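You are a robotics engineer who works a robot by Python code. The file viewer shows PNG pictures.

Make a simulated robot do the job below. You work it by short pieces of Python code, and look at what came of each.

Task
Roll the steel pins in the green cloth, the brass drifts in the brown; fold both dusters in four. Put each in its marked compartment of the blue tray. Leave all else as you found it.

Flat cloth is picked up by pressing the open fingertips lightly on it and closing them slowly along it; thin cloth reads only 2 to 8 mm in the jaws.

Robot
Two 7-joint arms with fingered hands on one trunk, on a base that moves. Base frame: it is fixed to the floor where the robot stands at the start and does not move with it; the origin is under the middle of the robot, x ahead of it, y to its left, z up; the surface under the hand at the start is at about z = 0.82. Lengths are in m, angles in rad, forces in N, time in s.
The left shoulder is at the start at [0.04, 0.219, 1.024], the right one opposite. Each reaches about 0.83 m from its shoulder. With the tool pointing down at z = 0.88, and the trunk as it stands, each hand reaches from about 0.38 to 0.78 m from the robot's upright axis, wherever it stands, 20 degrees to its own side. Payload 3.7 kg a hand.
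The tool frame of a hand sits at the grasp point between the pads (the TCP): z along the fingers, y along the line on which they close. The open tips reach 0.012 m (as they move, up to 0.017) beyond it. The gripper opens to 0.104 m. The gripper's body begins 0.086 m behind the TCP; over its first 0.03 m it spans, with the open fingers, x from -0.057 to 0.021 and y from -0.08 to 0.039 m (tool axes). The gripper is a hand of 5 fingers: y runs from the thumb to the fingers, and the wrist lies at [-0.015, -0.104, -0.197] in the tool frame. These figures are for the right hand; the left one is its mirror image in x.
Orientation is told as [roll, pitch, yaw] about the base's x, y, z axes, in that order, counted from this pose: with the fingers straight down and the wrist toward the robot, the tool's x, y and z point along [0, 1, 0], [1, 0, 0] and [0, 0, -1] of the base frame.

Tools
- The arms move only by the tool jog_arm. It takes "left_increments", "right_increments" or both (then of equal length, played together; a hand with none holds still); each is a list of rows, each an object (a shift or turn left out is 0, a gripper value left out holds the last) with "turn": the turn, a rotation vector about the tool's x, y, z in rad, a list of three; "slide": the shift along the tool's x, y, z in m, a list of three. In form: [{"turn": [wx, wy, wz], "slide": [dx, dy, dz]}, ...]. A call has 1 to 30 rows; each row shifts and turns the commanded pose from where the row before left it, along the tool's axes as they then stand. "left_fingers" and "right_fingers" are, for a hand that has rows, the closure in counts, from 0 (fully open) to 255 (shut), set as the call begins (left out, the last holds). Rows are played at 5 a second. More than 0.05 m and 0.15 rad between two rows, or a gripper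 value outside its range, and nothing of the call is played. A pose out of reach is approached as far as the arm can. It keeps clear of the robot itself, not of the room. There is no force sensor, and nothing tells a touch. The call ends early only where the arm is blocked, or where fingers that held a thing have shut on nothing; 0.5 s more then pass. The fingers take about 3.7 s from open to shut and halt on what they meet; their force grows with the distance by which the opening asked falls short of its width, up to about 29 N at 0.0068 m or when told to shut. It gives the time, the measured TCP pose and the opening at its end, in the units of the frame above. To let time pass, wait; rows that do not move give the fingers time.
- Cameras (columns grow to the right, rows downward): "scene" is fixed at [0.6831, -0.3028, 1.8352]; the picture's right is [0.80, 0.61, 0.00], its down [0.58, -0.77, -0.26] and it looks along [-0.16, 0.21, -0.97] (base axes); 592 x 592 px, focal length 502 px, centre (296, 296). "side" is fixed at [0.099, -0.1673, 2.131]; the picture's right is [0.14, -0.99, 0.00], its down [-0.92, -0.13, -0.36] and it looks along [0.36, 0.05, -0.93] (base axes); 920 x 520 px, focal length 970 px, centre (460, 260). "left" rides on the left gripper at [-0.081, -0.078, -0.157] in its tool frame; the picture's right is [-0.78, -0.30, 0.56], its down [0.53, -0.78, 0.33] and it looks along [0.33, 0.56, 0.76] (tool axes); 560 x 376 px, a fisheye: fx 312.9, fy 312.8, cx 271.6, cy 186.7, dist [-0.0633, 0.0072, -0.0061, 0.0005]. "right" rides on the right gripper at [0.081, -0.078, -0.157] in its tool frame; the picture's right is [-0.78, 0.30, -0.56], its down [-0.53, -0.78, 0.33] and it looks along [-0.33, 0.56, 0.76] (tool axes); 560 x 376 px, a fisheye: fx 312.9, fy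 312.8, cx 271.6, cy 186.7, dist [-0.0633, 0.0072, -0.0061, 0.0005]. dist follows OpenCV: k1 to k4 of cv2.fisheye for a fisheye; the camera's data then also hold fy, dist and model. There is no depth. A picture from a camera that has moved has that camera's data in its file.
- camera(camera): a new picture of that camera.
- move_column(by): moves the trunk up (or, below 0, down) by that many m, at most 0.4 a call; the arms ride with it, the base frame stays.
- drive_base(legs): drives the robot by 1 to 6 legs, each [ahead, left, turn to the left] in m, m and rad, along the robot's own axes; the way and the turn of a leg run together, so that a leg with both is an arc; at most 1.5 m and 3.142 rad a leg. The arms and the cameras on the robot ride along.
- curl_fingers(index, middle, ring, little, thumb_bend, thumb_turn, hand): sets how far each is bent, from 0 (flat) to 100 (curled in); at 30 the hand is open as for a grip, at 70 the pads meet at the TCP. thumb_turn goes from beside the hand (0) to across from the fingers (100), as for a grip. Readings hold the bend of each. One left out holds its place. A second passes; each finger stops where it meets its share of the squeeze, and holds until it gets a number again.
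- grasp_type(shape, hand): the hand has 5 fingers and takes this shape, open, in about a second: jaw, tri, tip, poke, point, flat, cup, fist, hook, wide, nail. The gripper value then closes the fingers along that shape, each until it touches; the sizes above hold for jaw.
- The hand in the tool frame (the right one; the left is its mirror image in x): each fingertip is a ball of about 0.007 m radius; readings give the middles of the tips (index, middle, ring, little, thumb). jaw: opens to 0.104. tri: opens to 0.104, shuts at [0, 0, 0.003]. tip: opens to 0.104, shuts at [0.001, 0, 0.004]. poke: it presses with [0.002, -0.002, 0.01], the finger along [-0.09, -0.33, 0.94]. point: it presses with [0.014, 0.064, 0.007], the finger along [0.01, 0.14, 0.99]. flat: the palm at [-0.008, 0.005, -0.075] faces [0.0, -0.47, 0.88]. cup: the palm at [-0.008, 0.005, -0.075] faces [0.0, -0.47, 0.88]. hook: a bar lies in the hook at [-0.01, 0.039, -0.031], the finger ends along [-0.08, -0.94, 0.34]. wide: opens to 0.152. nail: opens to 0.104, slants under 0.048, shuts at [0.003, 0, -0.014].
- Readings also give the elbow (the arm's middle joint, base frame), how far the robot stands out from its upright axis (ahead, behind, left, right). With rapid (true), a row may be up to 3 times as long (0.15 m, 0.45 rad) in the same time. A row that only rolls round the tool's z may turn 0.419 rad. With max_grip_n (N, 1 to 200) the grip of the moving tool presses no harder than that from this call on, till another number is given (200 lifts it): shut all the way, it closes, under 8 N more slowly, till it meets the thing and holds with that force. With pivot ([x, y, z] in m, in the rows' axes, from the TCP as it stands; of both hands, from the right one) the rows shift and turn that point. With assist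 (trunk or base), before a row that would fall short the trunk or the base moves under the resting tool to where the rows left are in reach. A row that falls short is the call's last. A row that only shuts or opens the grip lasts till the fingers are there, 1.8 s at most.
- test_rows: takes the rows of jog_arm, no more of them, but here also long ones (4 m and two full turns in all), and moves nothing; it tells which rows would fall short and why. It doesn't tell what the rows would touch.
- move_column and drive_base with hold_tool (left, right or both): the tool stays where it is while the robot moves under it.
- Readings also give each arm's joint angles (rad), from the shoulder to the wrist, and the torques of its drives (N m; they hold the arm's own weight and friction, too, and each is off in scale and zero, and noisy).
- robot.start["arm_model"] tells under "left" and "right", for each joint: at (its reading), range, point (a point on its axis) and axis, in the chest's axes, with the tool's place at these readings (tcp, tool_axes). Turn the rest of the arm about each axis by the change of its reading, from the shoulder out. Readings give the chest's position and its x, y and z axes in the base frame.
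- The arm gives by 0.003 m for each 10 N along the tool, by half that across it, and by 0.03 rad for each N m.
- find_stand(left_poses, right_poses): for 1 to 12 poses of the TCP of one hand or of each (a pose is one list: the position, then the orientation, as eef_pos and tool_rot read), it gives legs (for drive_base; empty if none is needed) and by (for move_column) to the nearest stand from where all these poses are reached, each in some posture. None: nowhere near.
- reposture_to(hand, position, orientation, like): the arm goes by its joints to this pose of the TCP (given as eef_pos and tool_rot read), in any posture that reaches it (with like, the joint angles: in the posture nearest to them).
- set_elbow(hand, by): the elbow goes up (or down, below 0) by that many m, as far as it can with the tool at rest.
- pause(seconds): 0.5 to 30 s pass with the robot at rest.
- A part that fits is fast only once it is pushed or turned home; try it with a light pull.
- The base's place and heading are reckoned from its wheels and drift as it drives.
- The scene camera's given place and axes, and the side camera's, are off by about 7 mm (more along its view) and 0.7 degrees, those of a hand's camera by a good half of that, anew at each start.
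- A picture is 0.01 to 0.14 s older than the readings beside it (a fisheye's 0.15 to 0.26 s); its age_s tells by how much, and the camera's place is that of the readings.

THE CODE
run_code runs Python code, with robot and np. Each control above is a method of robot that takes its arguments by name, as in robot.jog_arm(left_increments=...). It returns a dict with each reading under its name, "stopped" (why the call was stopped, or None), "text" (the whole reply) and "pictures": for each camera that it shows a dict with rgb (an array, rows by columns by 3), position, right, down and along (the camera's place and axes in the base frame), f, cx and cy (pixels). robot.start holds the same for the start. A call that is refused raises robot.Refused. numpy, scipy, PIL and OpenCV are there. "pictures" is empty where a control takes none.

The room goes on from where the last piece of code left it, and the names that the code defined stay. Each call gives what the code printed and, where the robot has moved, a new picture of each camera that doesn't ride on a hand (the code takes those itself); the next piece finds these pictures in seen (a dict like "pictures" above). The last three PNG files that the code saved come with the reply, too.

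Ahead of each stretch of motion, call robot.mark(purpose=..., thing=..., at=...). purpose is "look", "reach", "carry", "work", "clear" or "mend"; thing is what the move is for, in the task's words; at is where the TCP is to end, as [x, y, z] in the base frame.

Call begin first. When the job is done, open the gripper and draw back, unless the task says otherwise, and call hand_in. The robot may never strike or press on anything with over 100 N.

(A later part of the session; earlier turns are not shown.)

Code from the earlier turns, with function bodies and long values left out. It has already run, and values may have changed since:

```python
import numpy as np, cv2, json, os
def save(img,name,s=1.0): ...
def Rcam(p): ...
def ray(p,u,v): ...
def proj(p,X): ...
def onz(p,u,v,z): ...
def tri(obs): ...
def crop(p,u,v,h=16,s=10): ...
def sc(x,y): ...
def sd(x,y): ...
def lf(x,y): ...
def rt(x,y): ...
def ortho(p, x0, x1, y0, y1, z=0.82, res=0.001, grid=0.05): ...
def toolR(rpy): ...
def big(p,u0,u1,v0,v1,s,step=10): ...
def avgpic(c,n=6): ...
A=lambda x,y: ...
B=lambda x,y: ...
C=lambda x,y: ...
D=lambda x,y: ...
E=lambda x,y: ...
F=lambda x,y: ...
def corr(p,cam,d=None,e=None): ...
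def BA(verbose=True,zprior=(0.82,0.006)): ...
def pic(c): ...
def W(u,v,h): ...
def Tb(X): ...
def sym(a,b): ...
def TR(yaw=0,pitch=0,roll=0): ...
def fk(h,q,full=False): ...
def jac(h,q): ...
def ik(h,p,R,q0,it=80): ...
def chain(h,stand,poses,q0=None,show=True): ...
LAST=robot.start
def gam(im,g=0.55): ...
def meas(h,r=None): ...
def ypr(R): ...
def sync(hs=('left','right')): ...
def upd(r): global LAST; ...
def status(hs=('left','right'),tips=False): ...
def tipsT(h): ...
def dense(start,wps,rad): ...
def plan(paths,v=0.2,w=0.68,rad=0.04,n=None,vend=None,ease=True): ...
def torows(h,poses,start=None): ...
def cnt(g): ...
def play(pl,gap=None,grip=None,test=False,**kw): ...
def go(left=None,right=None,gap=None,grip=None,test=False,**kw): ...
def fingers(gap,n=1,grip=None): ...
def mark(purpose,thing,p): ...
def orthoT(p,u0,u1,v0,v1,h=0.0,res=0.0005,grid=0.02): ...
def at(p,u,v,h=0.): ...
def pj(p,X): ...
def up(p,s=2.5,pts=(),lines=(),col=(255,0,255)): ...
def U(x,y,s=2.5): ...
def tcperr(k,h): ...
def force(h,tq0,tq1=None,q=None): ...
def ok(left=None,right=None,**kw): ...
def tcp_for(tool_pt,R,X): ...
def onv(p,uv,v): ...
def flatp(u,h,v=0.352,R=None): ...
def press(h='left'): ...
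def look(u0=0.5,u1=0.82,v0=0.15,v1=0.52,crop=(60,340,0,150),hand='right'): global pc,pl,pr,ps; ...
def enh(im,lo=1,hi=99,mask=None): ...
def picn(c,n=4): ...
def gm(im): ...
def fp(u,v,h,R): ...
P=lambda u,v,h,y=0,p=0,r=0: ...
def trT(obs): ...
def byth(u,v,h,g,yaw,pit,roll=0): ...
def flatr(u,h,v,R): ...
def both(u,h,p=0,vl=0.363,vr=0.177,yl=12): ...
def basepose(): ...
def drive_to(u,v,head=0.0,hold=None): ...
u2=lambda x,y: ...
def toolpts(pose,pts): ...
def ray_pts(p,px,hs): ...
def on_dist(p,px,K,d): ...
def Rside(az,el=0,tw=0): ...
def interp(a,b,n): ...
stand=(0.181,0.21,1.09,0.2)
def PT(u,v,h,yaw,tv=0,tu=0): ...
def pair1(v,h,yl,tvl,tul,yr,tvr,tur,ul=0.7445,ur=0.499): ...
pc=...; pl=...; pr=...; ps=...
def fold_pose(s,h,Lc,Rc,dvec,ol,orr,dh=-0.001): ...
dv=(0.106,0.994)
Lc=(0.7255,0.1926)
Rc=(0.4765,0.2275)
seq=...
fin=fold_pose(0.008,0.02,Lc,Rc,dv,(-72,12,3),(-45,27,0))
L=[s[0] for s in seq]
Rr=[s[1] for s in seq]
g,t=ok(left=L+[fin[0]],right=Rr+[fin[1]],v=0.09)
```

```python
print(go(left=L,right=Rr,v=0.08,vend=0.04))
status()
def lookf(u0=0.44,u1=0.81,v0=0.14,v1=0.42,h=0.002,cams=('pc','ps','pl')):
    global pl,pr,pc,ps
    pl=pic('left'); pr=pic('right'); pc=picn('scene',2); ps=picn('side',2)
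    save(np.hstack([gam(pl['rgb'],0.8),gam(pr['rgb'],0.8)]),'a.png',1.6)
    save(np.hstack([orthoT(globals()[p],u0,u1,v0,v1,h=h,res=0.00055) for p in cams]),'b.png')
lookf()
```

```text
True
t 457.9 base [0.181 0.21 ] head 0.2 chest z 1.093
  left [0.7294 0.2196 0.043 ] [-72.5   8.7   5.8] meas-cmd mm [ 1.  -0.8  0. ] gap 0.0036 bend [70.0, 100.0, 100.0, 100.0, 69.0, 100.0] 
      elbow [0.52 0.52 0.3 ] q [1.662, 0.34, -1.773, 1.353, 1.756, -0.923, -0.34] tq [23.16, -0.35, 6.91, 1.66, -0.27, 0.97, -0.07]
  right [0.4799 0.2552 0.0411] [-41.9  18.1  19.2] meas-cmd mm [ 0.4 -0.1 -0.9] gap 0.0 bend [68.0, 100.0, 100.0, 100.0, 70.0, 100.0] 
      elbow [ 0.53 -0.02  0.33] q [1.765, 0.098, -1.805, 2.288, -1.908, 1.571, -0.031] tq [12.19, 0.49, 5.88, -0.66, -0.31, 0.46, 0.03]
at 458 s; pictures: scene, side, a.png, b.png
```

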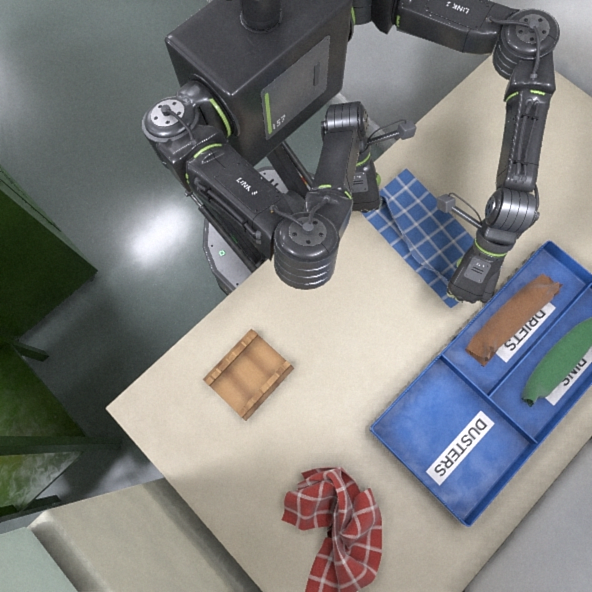

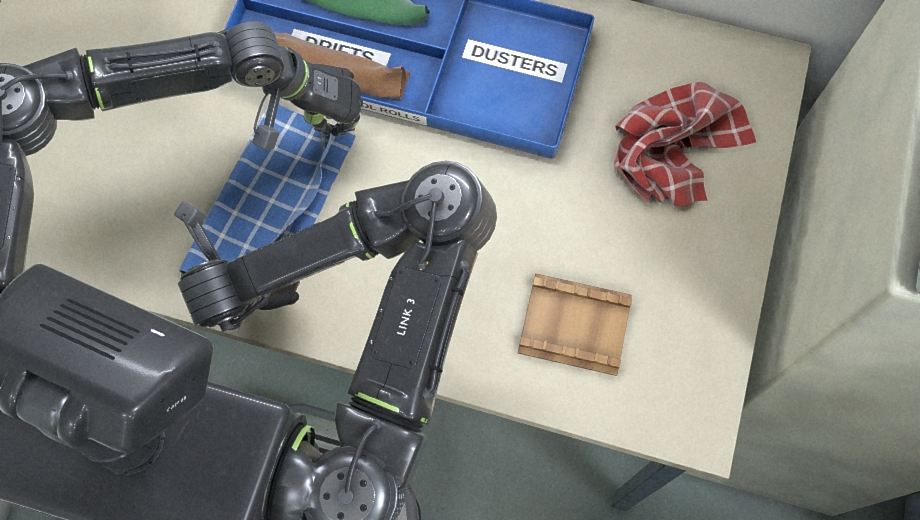

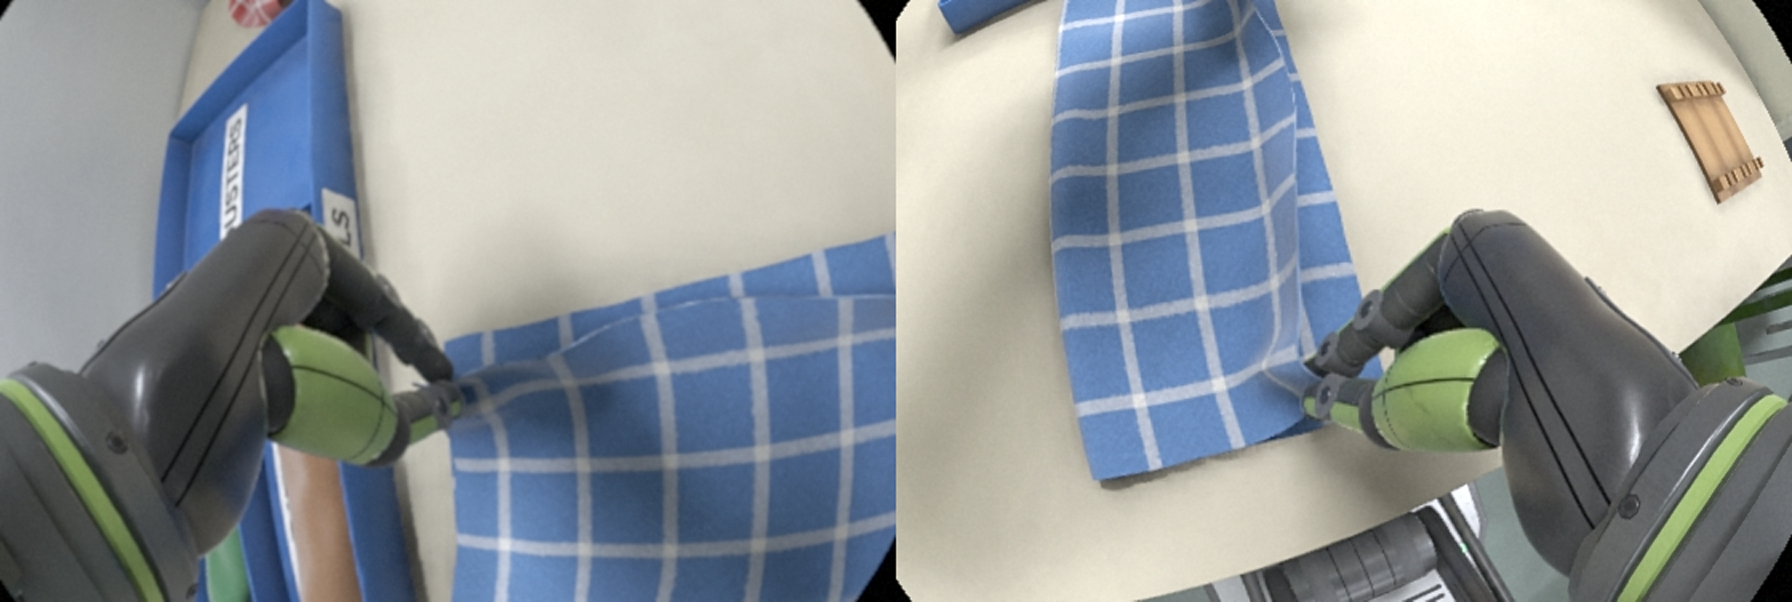

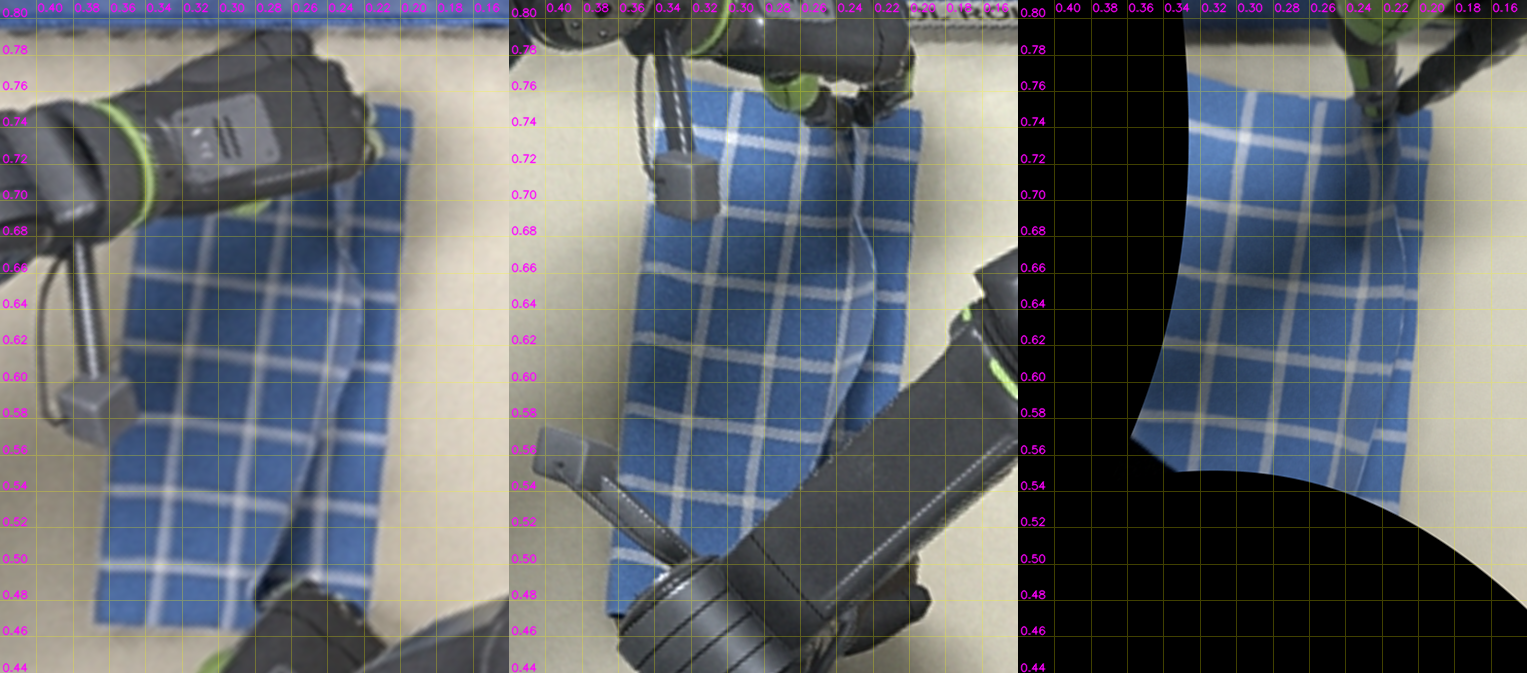

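```python
fin=fold_pose(0.010,0.021,Lc,Rc,dv,(-72,12,3),(-45,27,0),0.001)
print(go(left=[fin[0]],right=[fin[1]],v=0.04))
status(tips=True)
mark('clear','blue duster',(0.6,0.22,0.08))
print(fingers({'left':0.026,'right':0.026},n=4))
lookf()
```

```text
True
t 460.2 base [0.181 0.21 ] head 0.2 chest z 1.093
  left [0.7274 0.2023 0.0209] [-71.4  10.3   6.5] meas-cmd mm [ 0.9 -0.3 -0.1] gap 0.0036 bend [70.0, 100.0, 100.0, 100.0, 69.0, 100.0] 
      elbow [0.53 0.5  0.3 ] q [1.656, 0.272, -1.834, 1.325, 1.724, -0.881, -0.276] tq [23.11, -0.33, 7.1, 1.86, -0.34, 0.92, -0.18]
      tips [[0.7273, 0.1968, 0.0163], [0.732, 0.1936, 0.0803], [0.7458, 0.2009, 0.089], [0.7562, 0.2042, 0.095], [0.7252, 0.2108, 0.0199]]
  right [0.4783 0.2368 0.0219] [-41.6  18.5  19.7] meas-cmd mm [ 0.8 -0.6 -0.1] gap 0.0 bend [68.0, 100.0, 100.0, 100.0, 70.0, 100.0] 
      elbow [ 0.54 -0.04  0.32] q [1.73, 0.15, -1.871, 2.342, -1.997, 1.548, -0.007] tq [12.67, 1.42, 5.44, -0.18, -0.36, 0.36, 0.0]
      tips [[0.4849, 0.2395, 0.0182], [0.4707, 0.2056, 0.0722], [0.4578, 0.1933, 0.0745], [0.4484, 0.1846, 0.0749], [0.4741, 0.2412, 0.0201]]
True
at 462 s; pictures: scene, side, a.png, b.png
```

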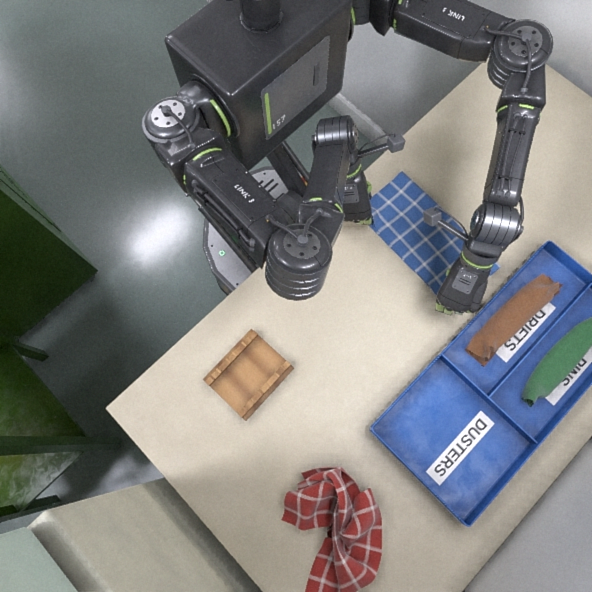

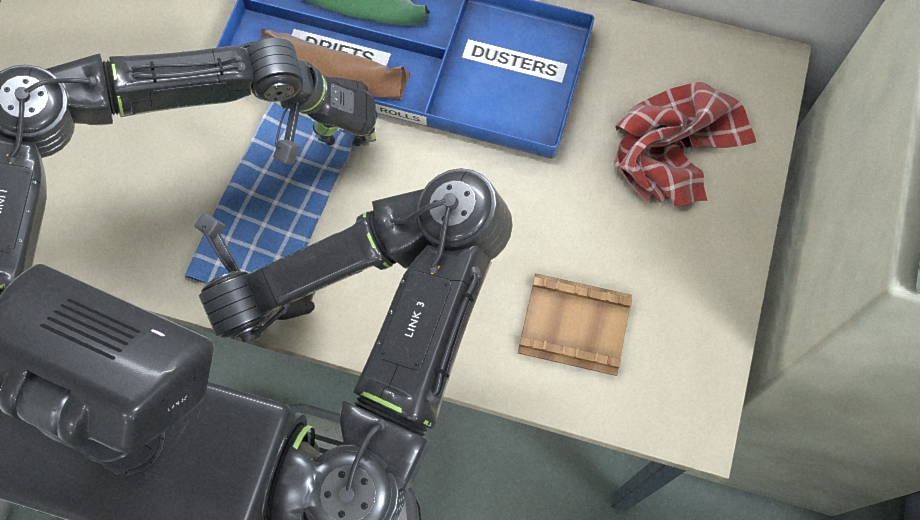

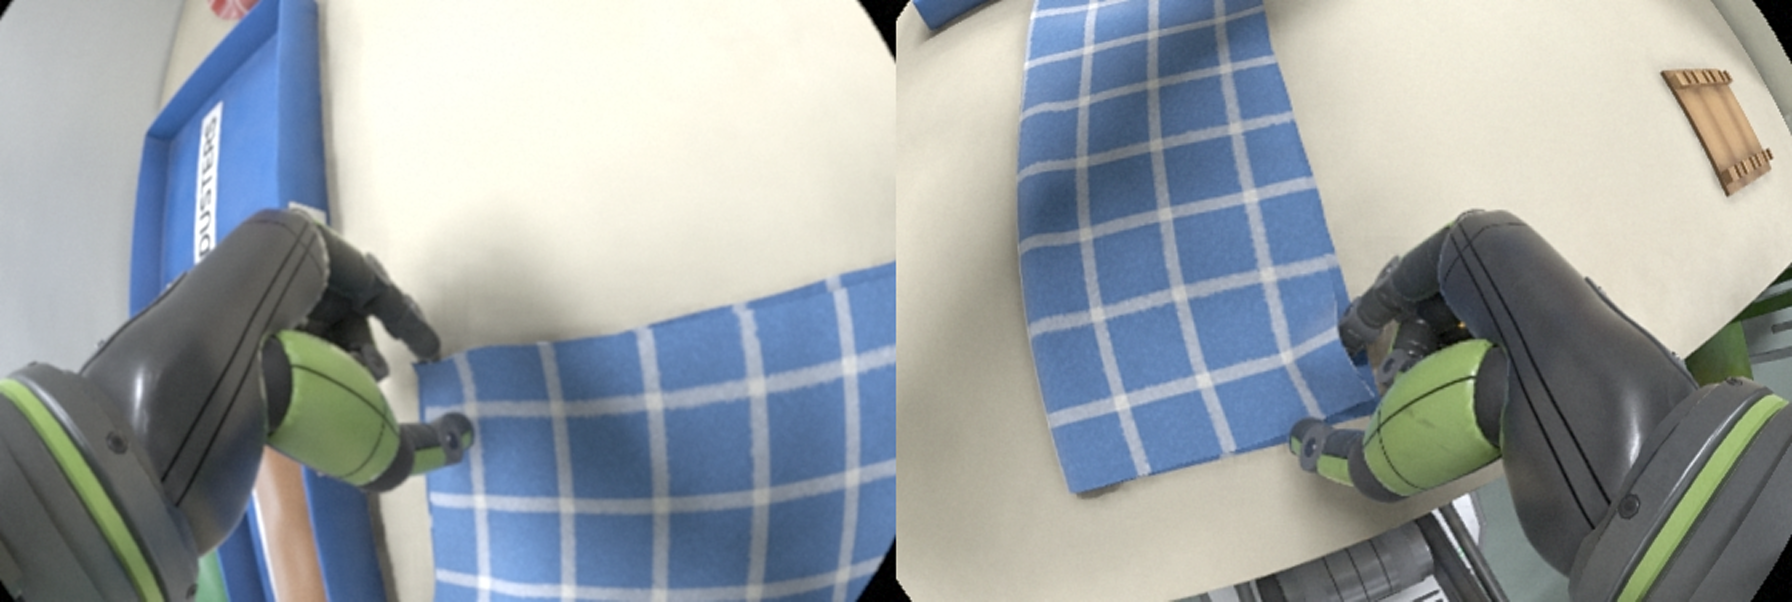

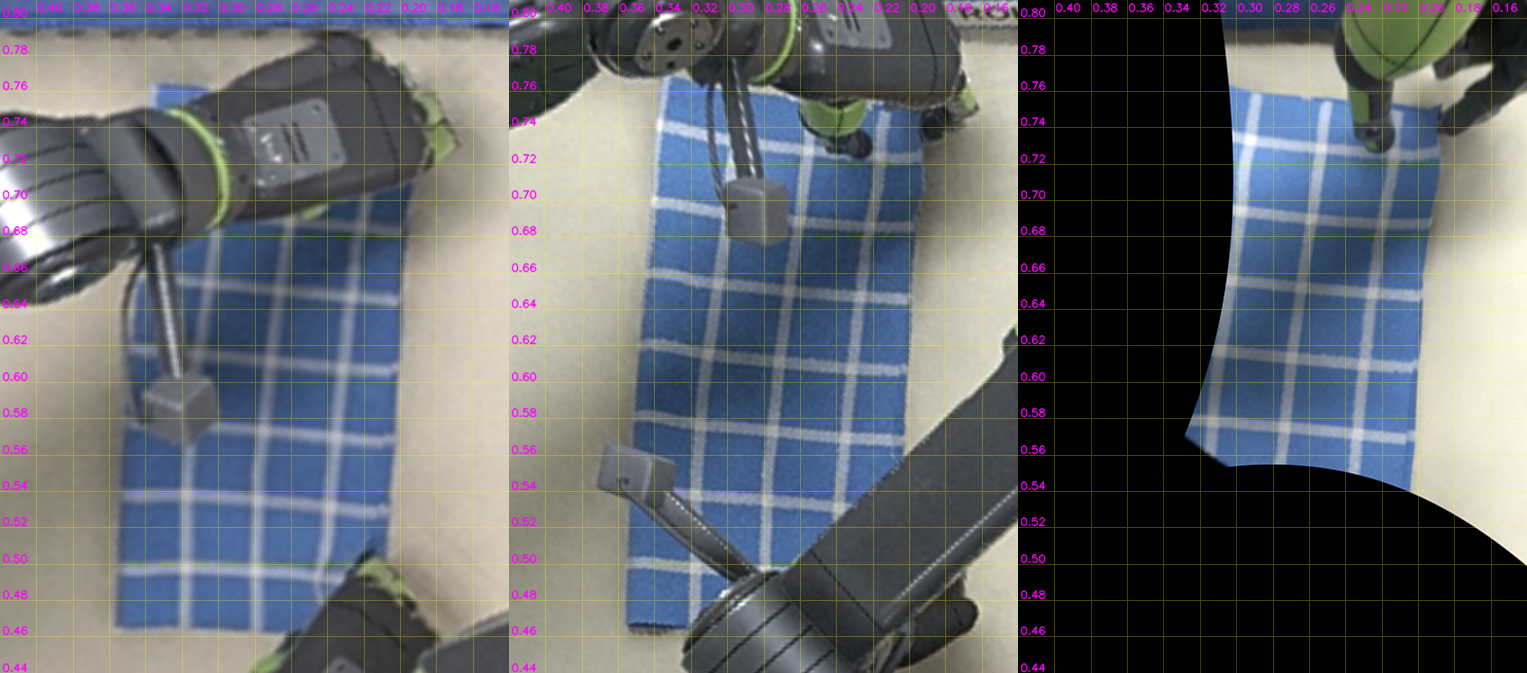

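```python
L=[PT(0.727,0.190,0.034,-72,12,3),P(0.715,0.215,0.085,-58,2,-4),P(0.665,0.30,0.095,-27,0,-17),P(0.617,0.323,0.062,-6,-0.5,-25)]
Rr=[PT(0.481,0.225,0.035,-45,27,0),P(0.50,0.205,0.08,-35,13,21),P(0.56,0.205,0.09,-17,4,24),P(0.6065,0.221,0.064,-6,-0.5,25)]
chain('left',stand,L+[P(0.617,0.323,0.012,-6,-0.5,-25)]); chain('right',stand,Rr+[P(0.6065,0.221,0.014,-6,-0.5,25)])
g,t=ok(left=L,right=Rr,v=0.13); print(g)
if g:
    mark('reach','blue duster',(0.612,0.272,0.015))
    print(go(left=L,right=Rr,v=0.13,gap={'left':0.036,'right':0.036},rad=0.025))
    status(tips=True)
    lookf()
```

```text
left [0.727 0.19  0.034] err 0.000 margin 0.65 [ 1.52  0.25 -1.57  1.29  1.53 -1.07 -0.26] elbow [0.53 0.49 0.26]
   left [0.715 0.215 0.085] err 0.000 margin 0.83 [ 1.48  0.43 -1.39  1.45  1.55 -1.09 -0.  ] elbow [0.51 0.55 0.25]
   left [0.665 0.3   0.095] err 0.000 margin 0.61 [ 1.41  0.83 -1.34  1.91  1.35 -1.03  0.71] elbow [0.44 0.65 0.24]
   left [0.617 0.323 0.062] err 0.000 margin 0.28 [ 1.23  1.03 -1.32  2.23  0.96 -1.01  1.33] elbow [0.39 0.69 0.21]
   left [0.617 0.323 0.012] err 0.000 margin 0.32 [ 1.07  1.01 -1.32  2.19  0.81 -0.94  1.33] elbow [0.38 0.69 0.19]
   right [0.481 0.225 0.035] err 0.000 margin 0.15 [ 1.87  0.18 -1.92  2.37 -1.93  1.43 -0.01] elbow [ 0.52 -0.05  0.36]
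   right [0.5   0.205 0.08 ] err 0.000 margin 0.09 [ 2.01  0.28 -1.88  2.42 -1.88  1.42 -0.2 ] elbow [ 0.5  -0.08  0.4 ]
   right [0.56  0.205 0.09 ] err 0.000 margin 0.15 [ 1.87  0.47 -1.85  2.36 -2.19  1.37 -0.67] elbow [ 0.5  -0.13  0.35]
   right [0.606 0.221 0.064] err 0.000 margin 0.30 [ 1.65  0.54 -1.78  2.22 -2.4   1.24 -1.  ] elbow [ 0.5  -0.15  0.29]
   right [0.606 0.221 0.014] err 0.000 margin 0.29 [ 1.48  0.54 -1.8   2.18 -2.57  1.24 -1.  ] elbow [ 0.5  -0.15  0.24]
True
True
t 464.7 base [0.181 0.21 ] head 0.2 chest z 1.092
  left [0.618  0.3235 0.0631] [ -5.8  -0.4 -24.9] meas-cmd mm [1.  0.5 1.1] gap 0.0358 bend [56.0, 93.0, 95.0, 96.0, 56.0, 100.0] 
      elbow [0.4  0.69 0.3 ] q [1.73, 1.016, -1.894, 2.239, 0.93, -0.792, 1.552] tq [15.56, -2.1, 6.4, 1.92, -0.6, 0.8, -0.26]
      tips [[0.6429, 0.3197, 0.0596], [0.6166, 0.3514, 0.1021], [0.6152, 0.3704, 0.1026], [0.6155, 0.3834, 0.1042], [0.592, 0.3255, 0.0603]]
  right [0.6075 0.2215 0.063 ] [-6.  -0.6 24.8] meas-cmd mm [ 1.   0.5 -1. ] gap 0.0348 bend [55.0, 93.0, 95.0, 96.0, 57.0, 100.0] 
      elbow [ 0.5  -0.14  0.34] q [1.838, 0.482, -1.986, 2.225, -2.393, 1.122, -0.843] tq [13.77, 0.06, 6.17, -0.67, -0.78, 0.18, 0.04]
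      tips [[0.6329, 0.2205, 0.0593], [0.6006, 0.195, 0.1039], [0.5947, 0.1762, 0.1033], [0.5927, 0.1635, 0.1044], [0.5827, 0.2256, 0.0596]]
at 465 s; pictures: scene, side, a.png, b.png
```

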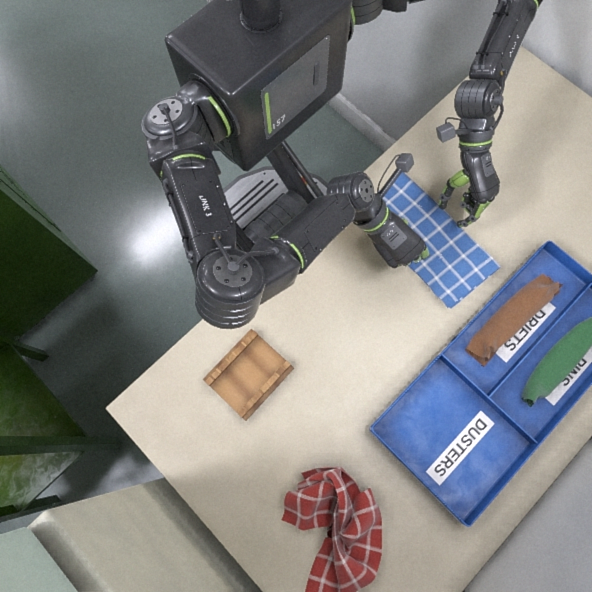

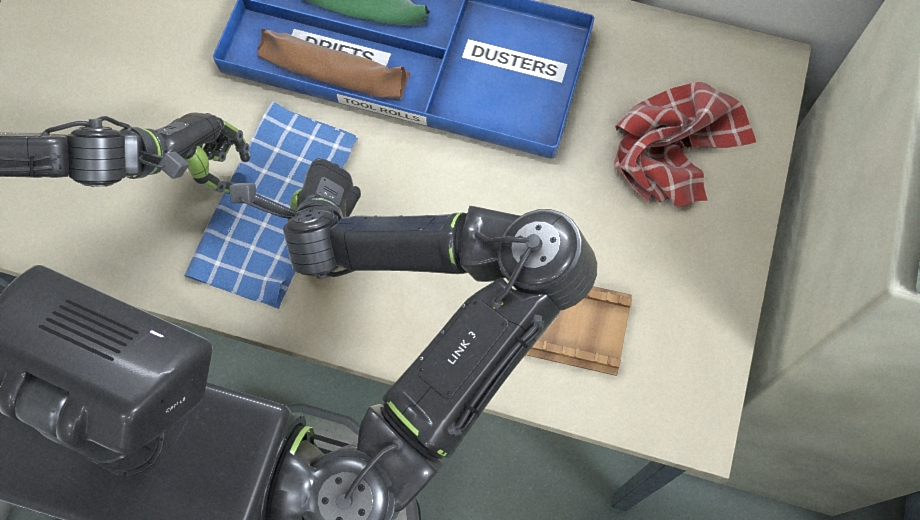

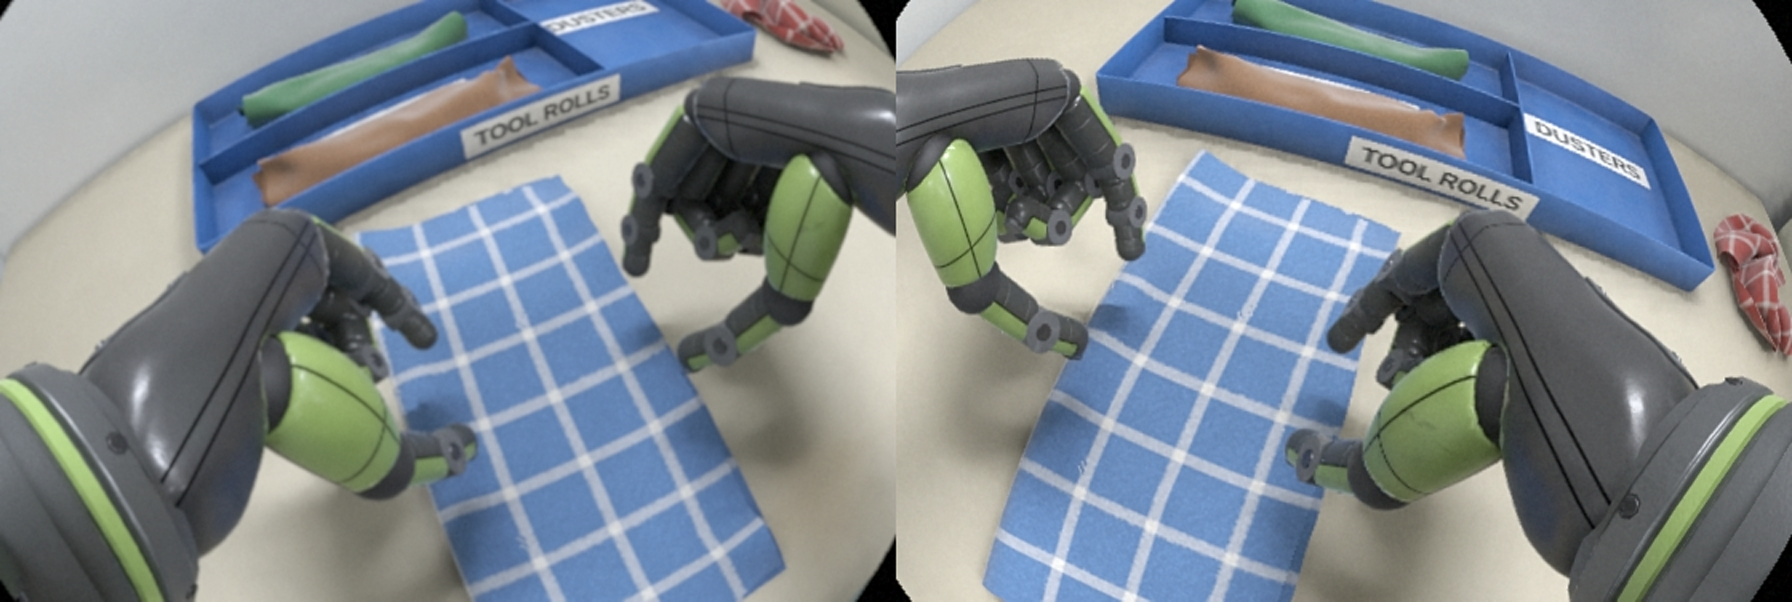

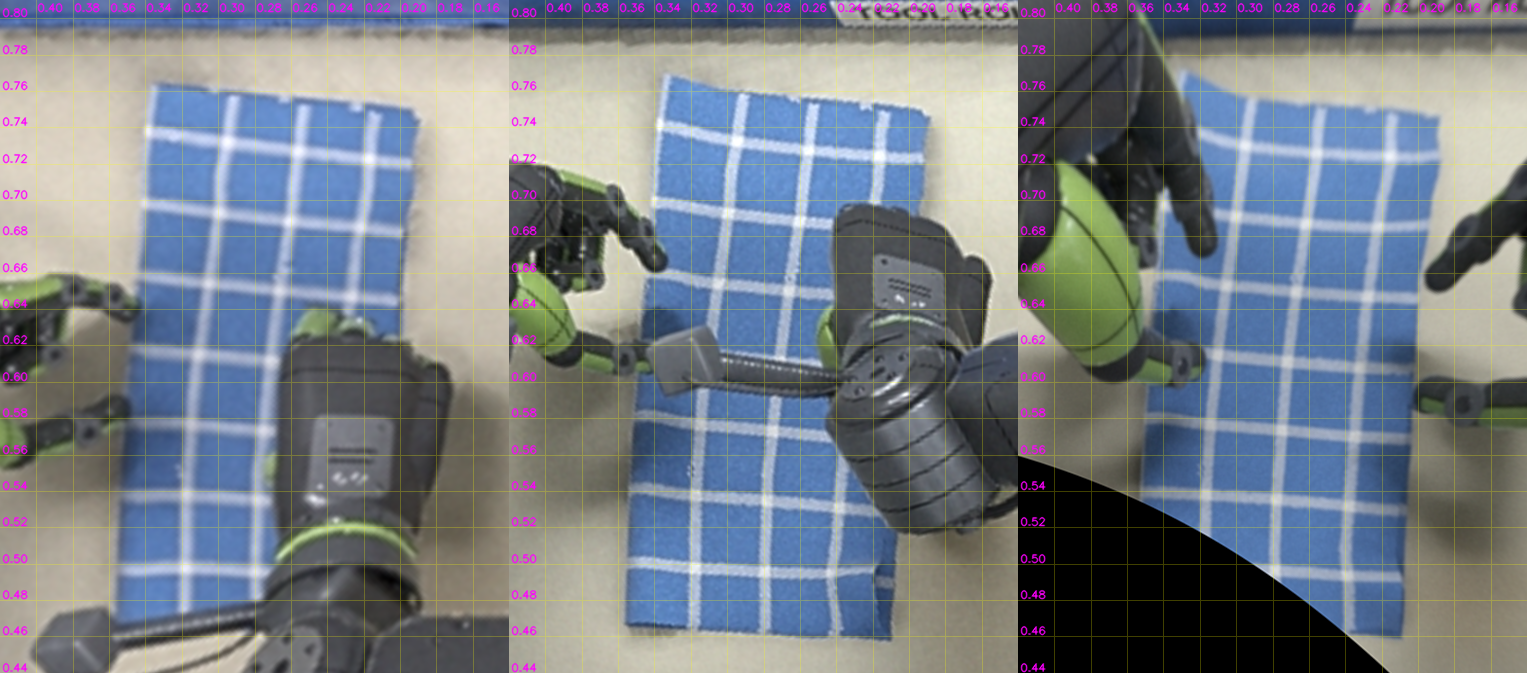

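```python
tq0={h:np.array(LAST[h+'_joint torques']) for h in ('left','right')}
lp=lambda h:P(0.6115,0.328,h,-5,-0.5,-25); rp=lambda h:P(0.6022,0.2175,h,-5,-0.5,25)
print(go(left=[lp(0.03),lp(0.0102)],right=[rp(0.032),rp(0.0125)],v=0.06,vend=0.015))
status(tips=True)
for h in ('left','right'): print(h,force(h,tq0[h]))
pl=pic('left'); pr=pic('right')
save(np.hstack([gam(pl['rgb'],0.8),gam(pr['rgb'],0.8)]),'a.png',1.6)
```

```text
True
t 466.2 base [0.181 0.21 ] head 0.2 chest z 1.092
  left [0.6121 0.3291 0.0136] [ -5.4  -0.4 -25. ] meas-cmd mm [0.6 1.1 3.4] gap 0.0365 bend [56.0, 93.0, 95.0, 96.0, 56.0, 100.0] 
      elbow [0.4  0.69 0.27] q [1.597, 1.019, -1.936, 2.218, 0.724, -0.735, 1.637] tq [12.51, -2.36, 4.52, 3.15, -0.57, 0.2, -0.21]
      tips [[0.6373, 0.3235, 0.0105], [0.6105, 0.357, 0.0525], [0.6089, 0.376, 0.053], [0.6091, 0.389, 0.0546], [0.5866, 0.3294, 0.0113]]
  right [0.6035 0.2174 0.016 ] [-5.1 -0.9 24.9] meas-cmd mm [ 1.3 -0.1  3.5] gap 0.0355 bend [56.0, 93.0, 95.0, 96.0, 56.0, 100.0] 
      elbow [ 0.51 -0.14  0.3 ] q [1.714, 0.482, -2.047, 2.206, -2.571, 1.11, -0.805] tq [10.57, 0.37, 3.24, -0.09, 0.22, 0.06, -0.2]
      tips [[0.6284, 0.2179, 0.0128], [0.5969, 0.1907, 0.0568], [0.5913, 0.1718, 0.0561], [0.5894, 0.159, 0.0572], [0.5772, 0.2223, 0.0133]]
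left [3.2978 0.0557 4.2711]
right [1.5881 1.6878 6.7057]
at 466 s; pictures: scene, side, a.png
```

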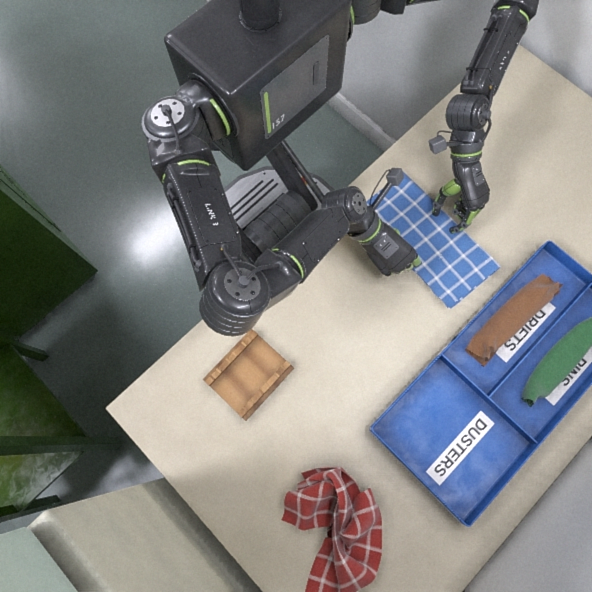

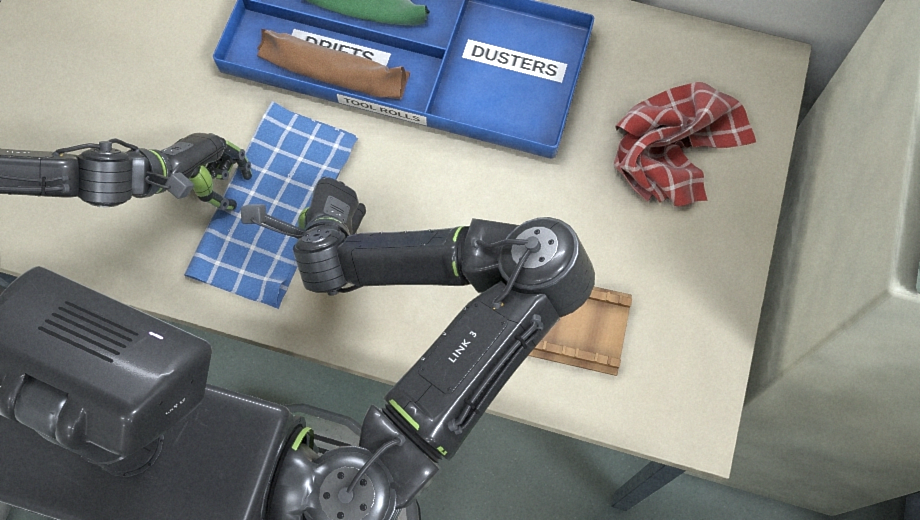

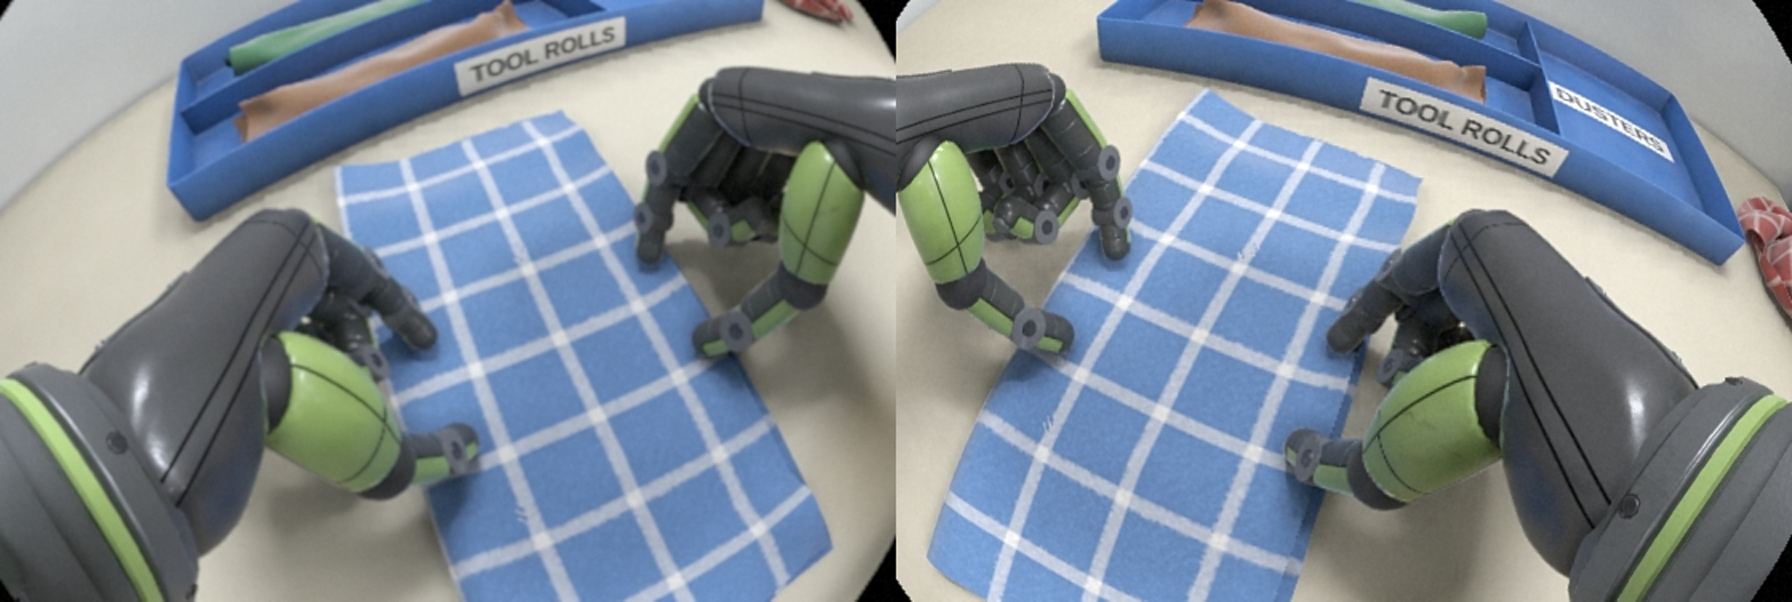

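```python
mark('work','blue duster',(0.607,0.273,0.015))
print(fingers({'left':0.002,'right':0.002},n=9,grip=6))
status(tips=True)
for h in ('left','right'): t_=tipsT(h); print(h,'tip dist',np.linalg.norm(t_[0]-t_[4]))
lookf(cams=('pc','ps'))
```

```text
True
t 469.9 base [0.181 0.21 ] head 0.2 chest z 1.092
  left [0.6128 0.3283 0.0132] [ -5.4  -0.4 -25.1] meas-cmd mm [1.3 0.3 3. ] gap 0.0014 bend [68.0, 95.0, 97.0, 98.0, 67.0, 100.0] 
      elbow [0.4  0.69 0.27] q [1.595, 1.018, -1.934, 2.218, 0.721, -0.737, 1.641] tq [11.94, -1.45, 4.84, 2.76, -0.56, -0.01, -0.31]
      tips [[0.6187, 0.3246, 0.0086], [0.6108, 0.3574, 0.0548], [0.61, 0.3765, 0.0553], [0.61, 0.3879, 0.0558], [0.6011, 0.3258, 0.0105]]
  right [0.6038 0.2173 0.0154] [-5.1 -0.7 24.9] meas-cmd mm [ 1.6 -0.2  2.9] gap 0.0089 bend [70.0, 100.0, 100.0, 100.0, 67.0, 100.0] 
      elbow [ 0.51 -0.14  0.3 ] q [1.714, 0.482, -2.047, 2.204, -2.569, 1.11, -0.803] tq [11.24, 0.1, 4.02, 0.12, 0.03, 0.17, -0.16]
      tips [[0.6121, 0.2208, 0.0136], [0.5988, 0.1852, 0.0654], [0.5947, 0.1678, 0.0646], [0.5911, 0.1553, 0.0631], [0.5942, 0.2206, 0.0139]]
left tip dist 0.017720327310746842
right tip dist 0.01789525076661402
at 470 s; pictures: scene, side, a.png, b.png
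```

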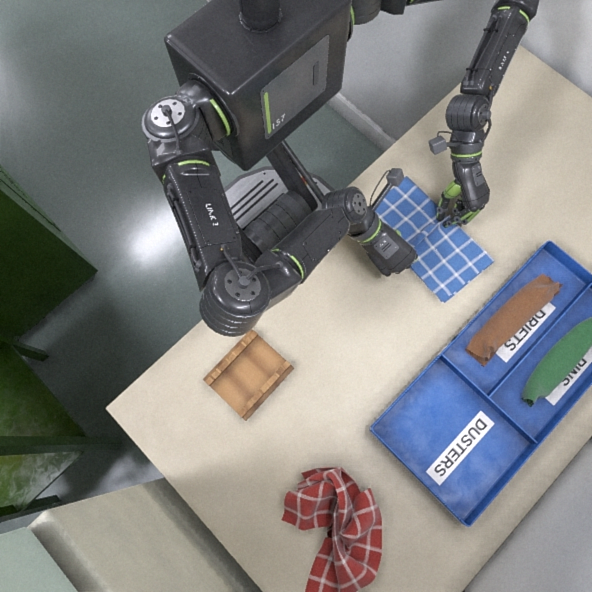

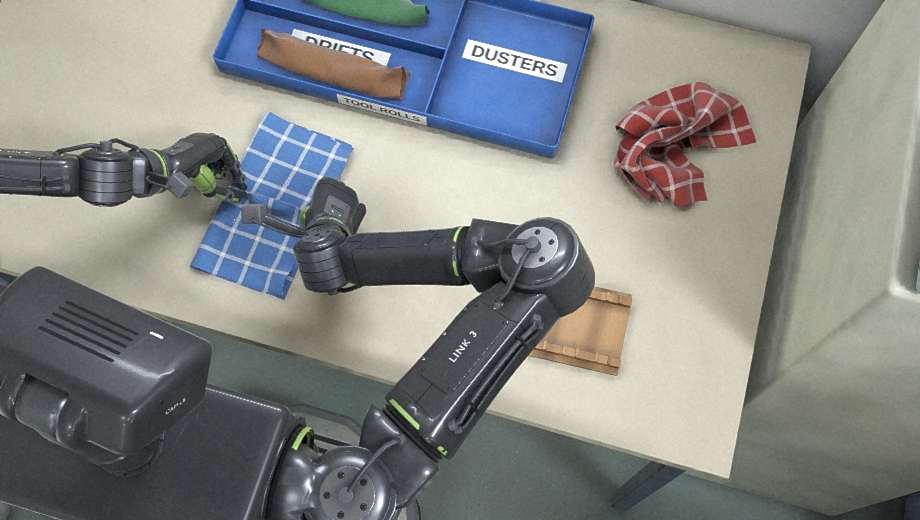

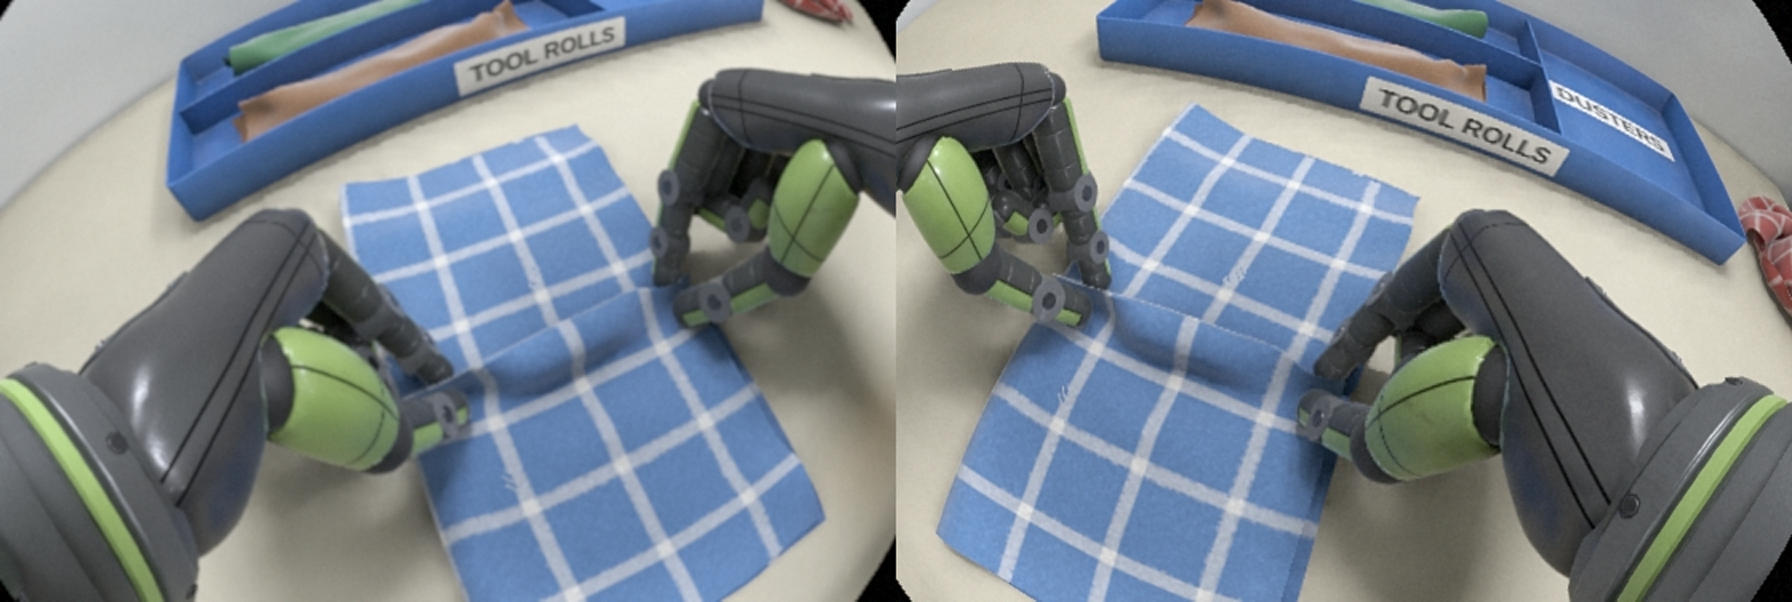

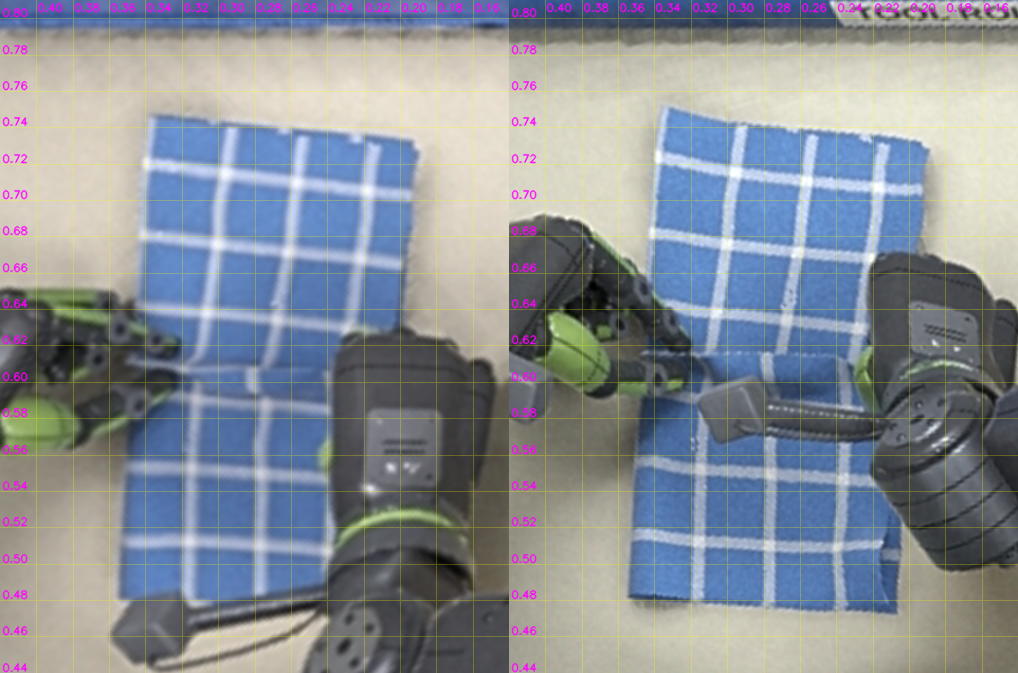

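```python
print(go(left=[lp(0.03),lp(0.07)],right=[rp(0.032),rp(0.072)],v=0.05))
status()
for h in ('left','right'): t_=tipsT(h); print(h,'tip dist',np.linalg.norm(t_[0]-t_[4]))
lookf(cams=('pc','ps'))
```

```text
True
t 472.3 base [0.181 0.21 ] head 0.2 chest z 1.093
  left [0.6121 0.3283 0.0709] [ -5.2  -0.3 -24.8] meas-cmd mm [0.6 0.3 0.9] gap 0.0007 bend [69.0, 94.0, 96.0, 97.0, 68.0, 100.0] 
      elbow [0.39 0.7  0.3 ] q [1.749, 1.042, -1.89, 2.265, 0.951, -0.81, 1.545] tq [14.27, -2.55, 6.94, 2.95, -0.71, 0.67, -0.17]
  right [0.6027 0.2171 0.0718] [-5.  -0.5 24.7] meas-cmd mm [ 0.5 -0.4 -0.2] gap 0.0084 bend [70.0, 100.0, 100.0, 100.0, 67.0, 100.0] 
      elbow [ 0.5  -0.14  0.35] q [1.864, 0.503, -1.984, 2.248, -2.368, 1.108, -0.864] tq [13.3, -0.04, 6.16, -0.96, -0.77, 0.08, 0.0]
left tip dist 0.018830029208686847
right tip dist 0.015537696096912211
at 472 s; pictures: scene, side, a.png, b.png
```

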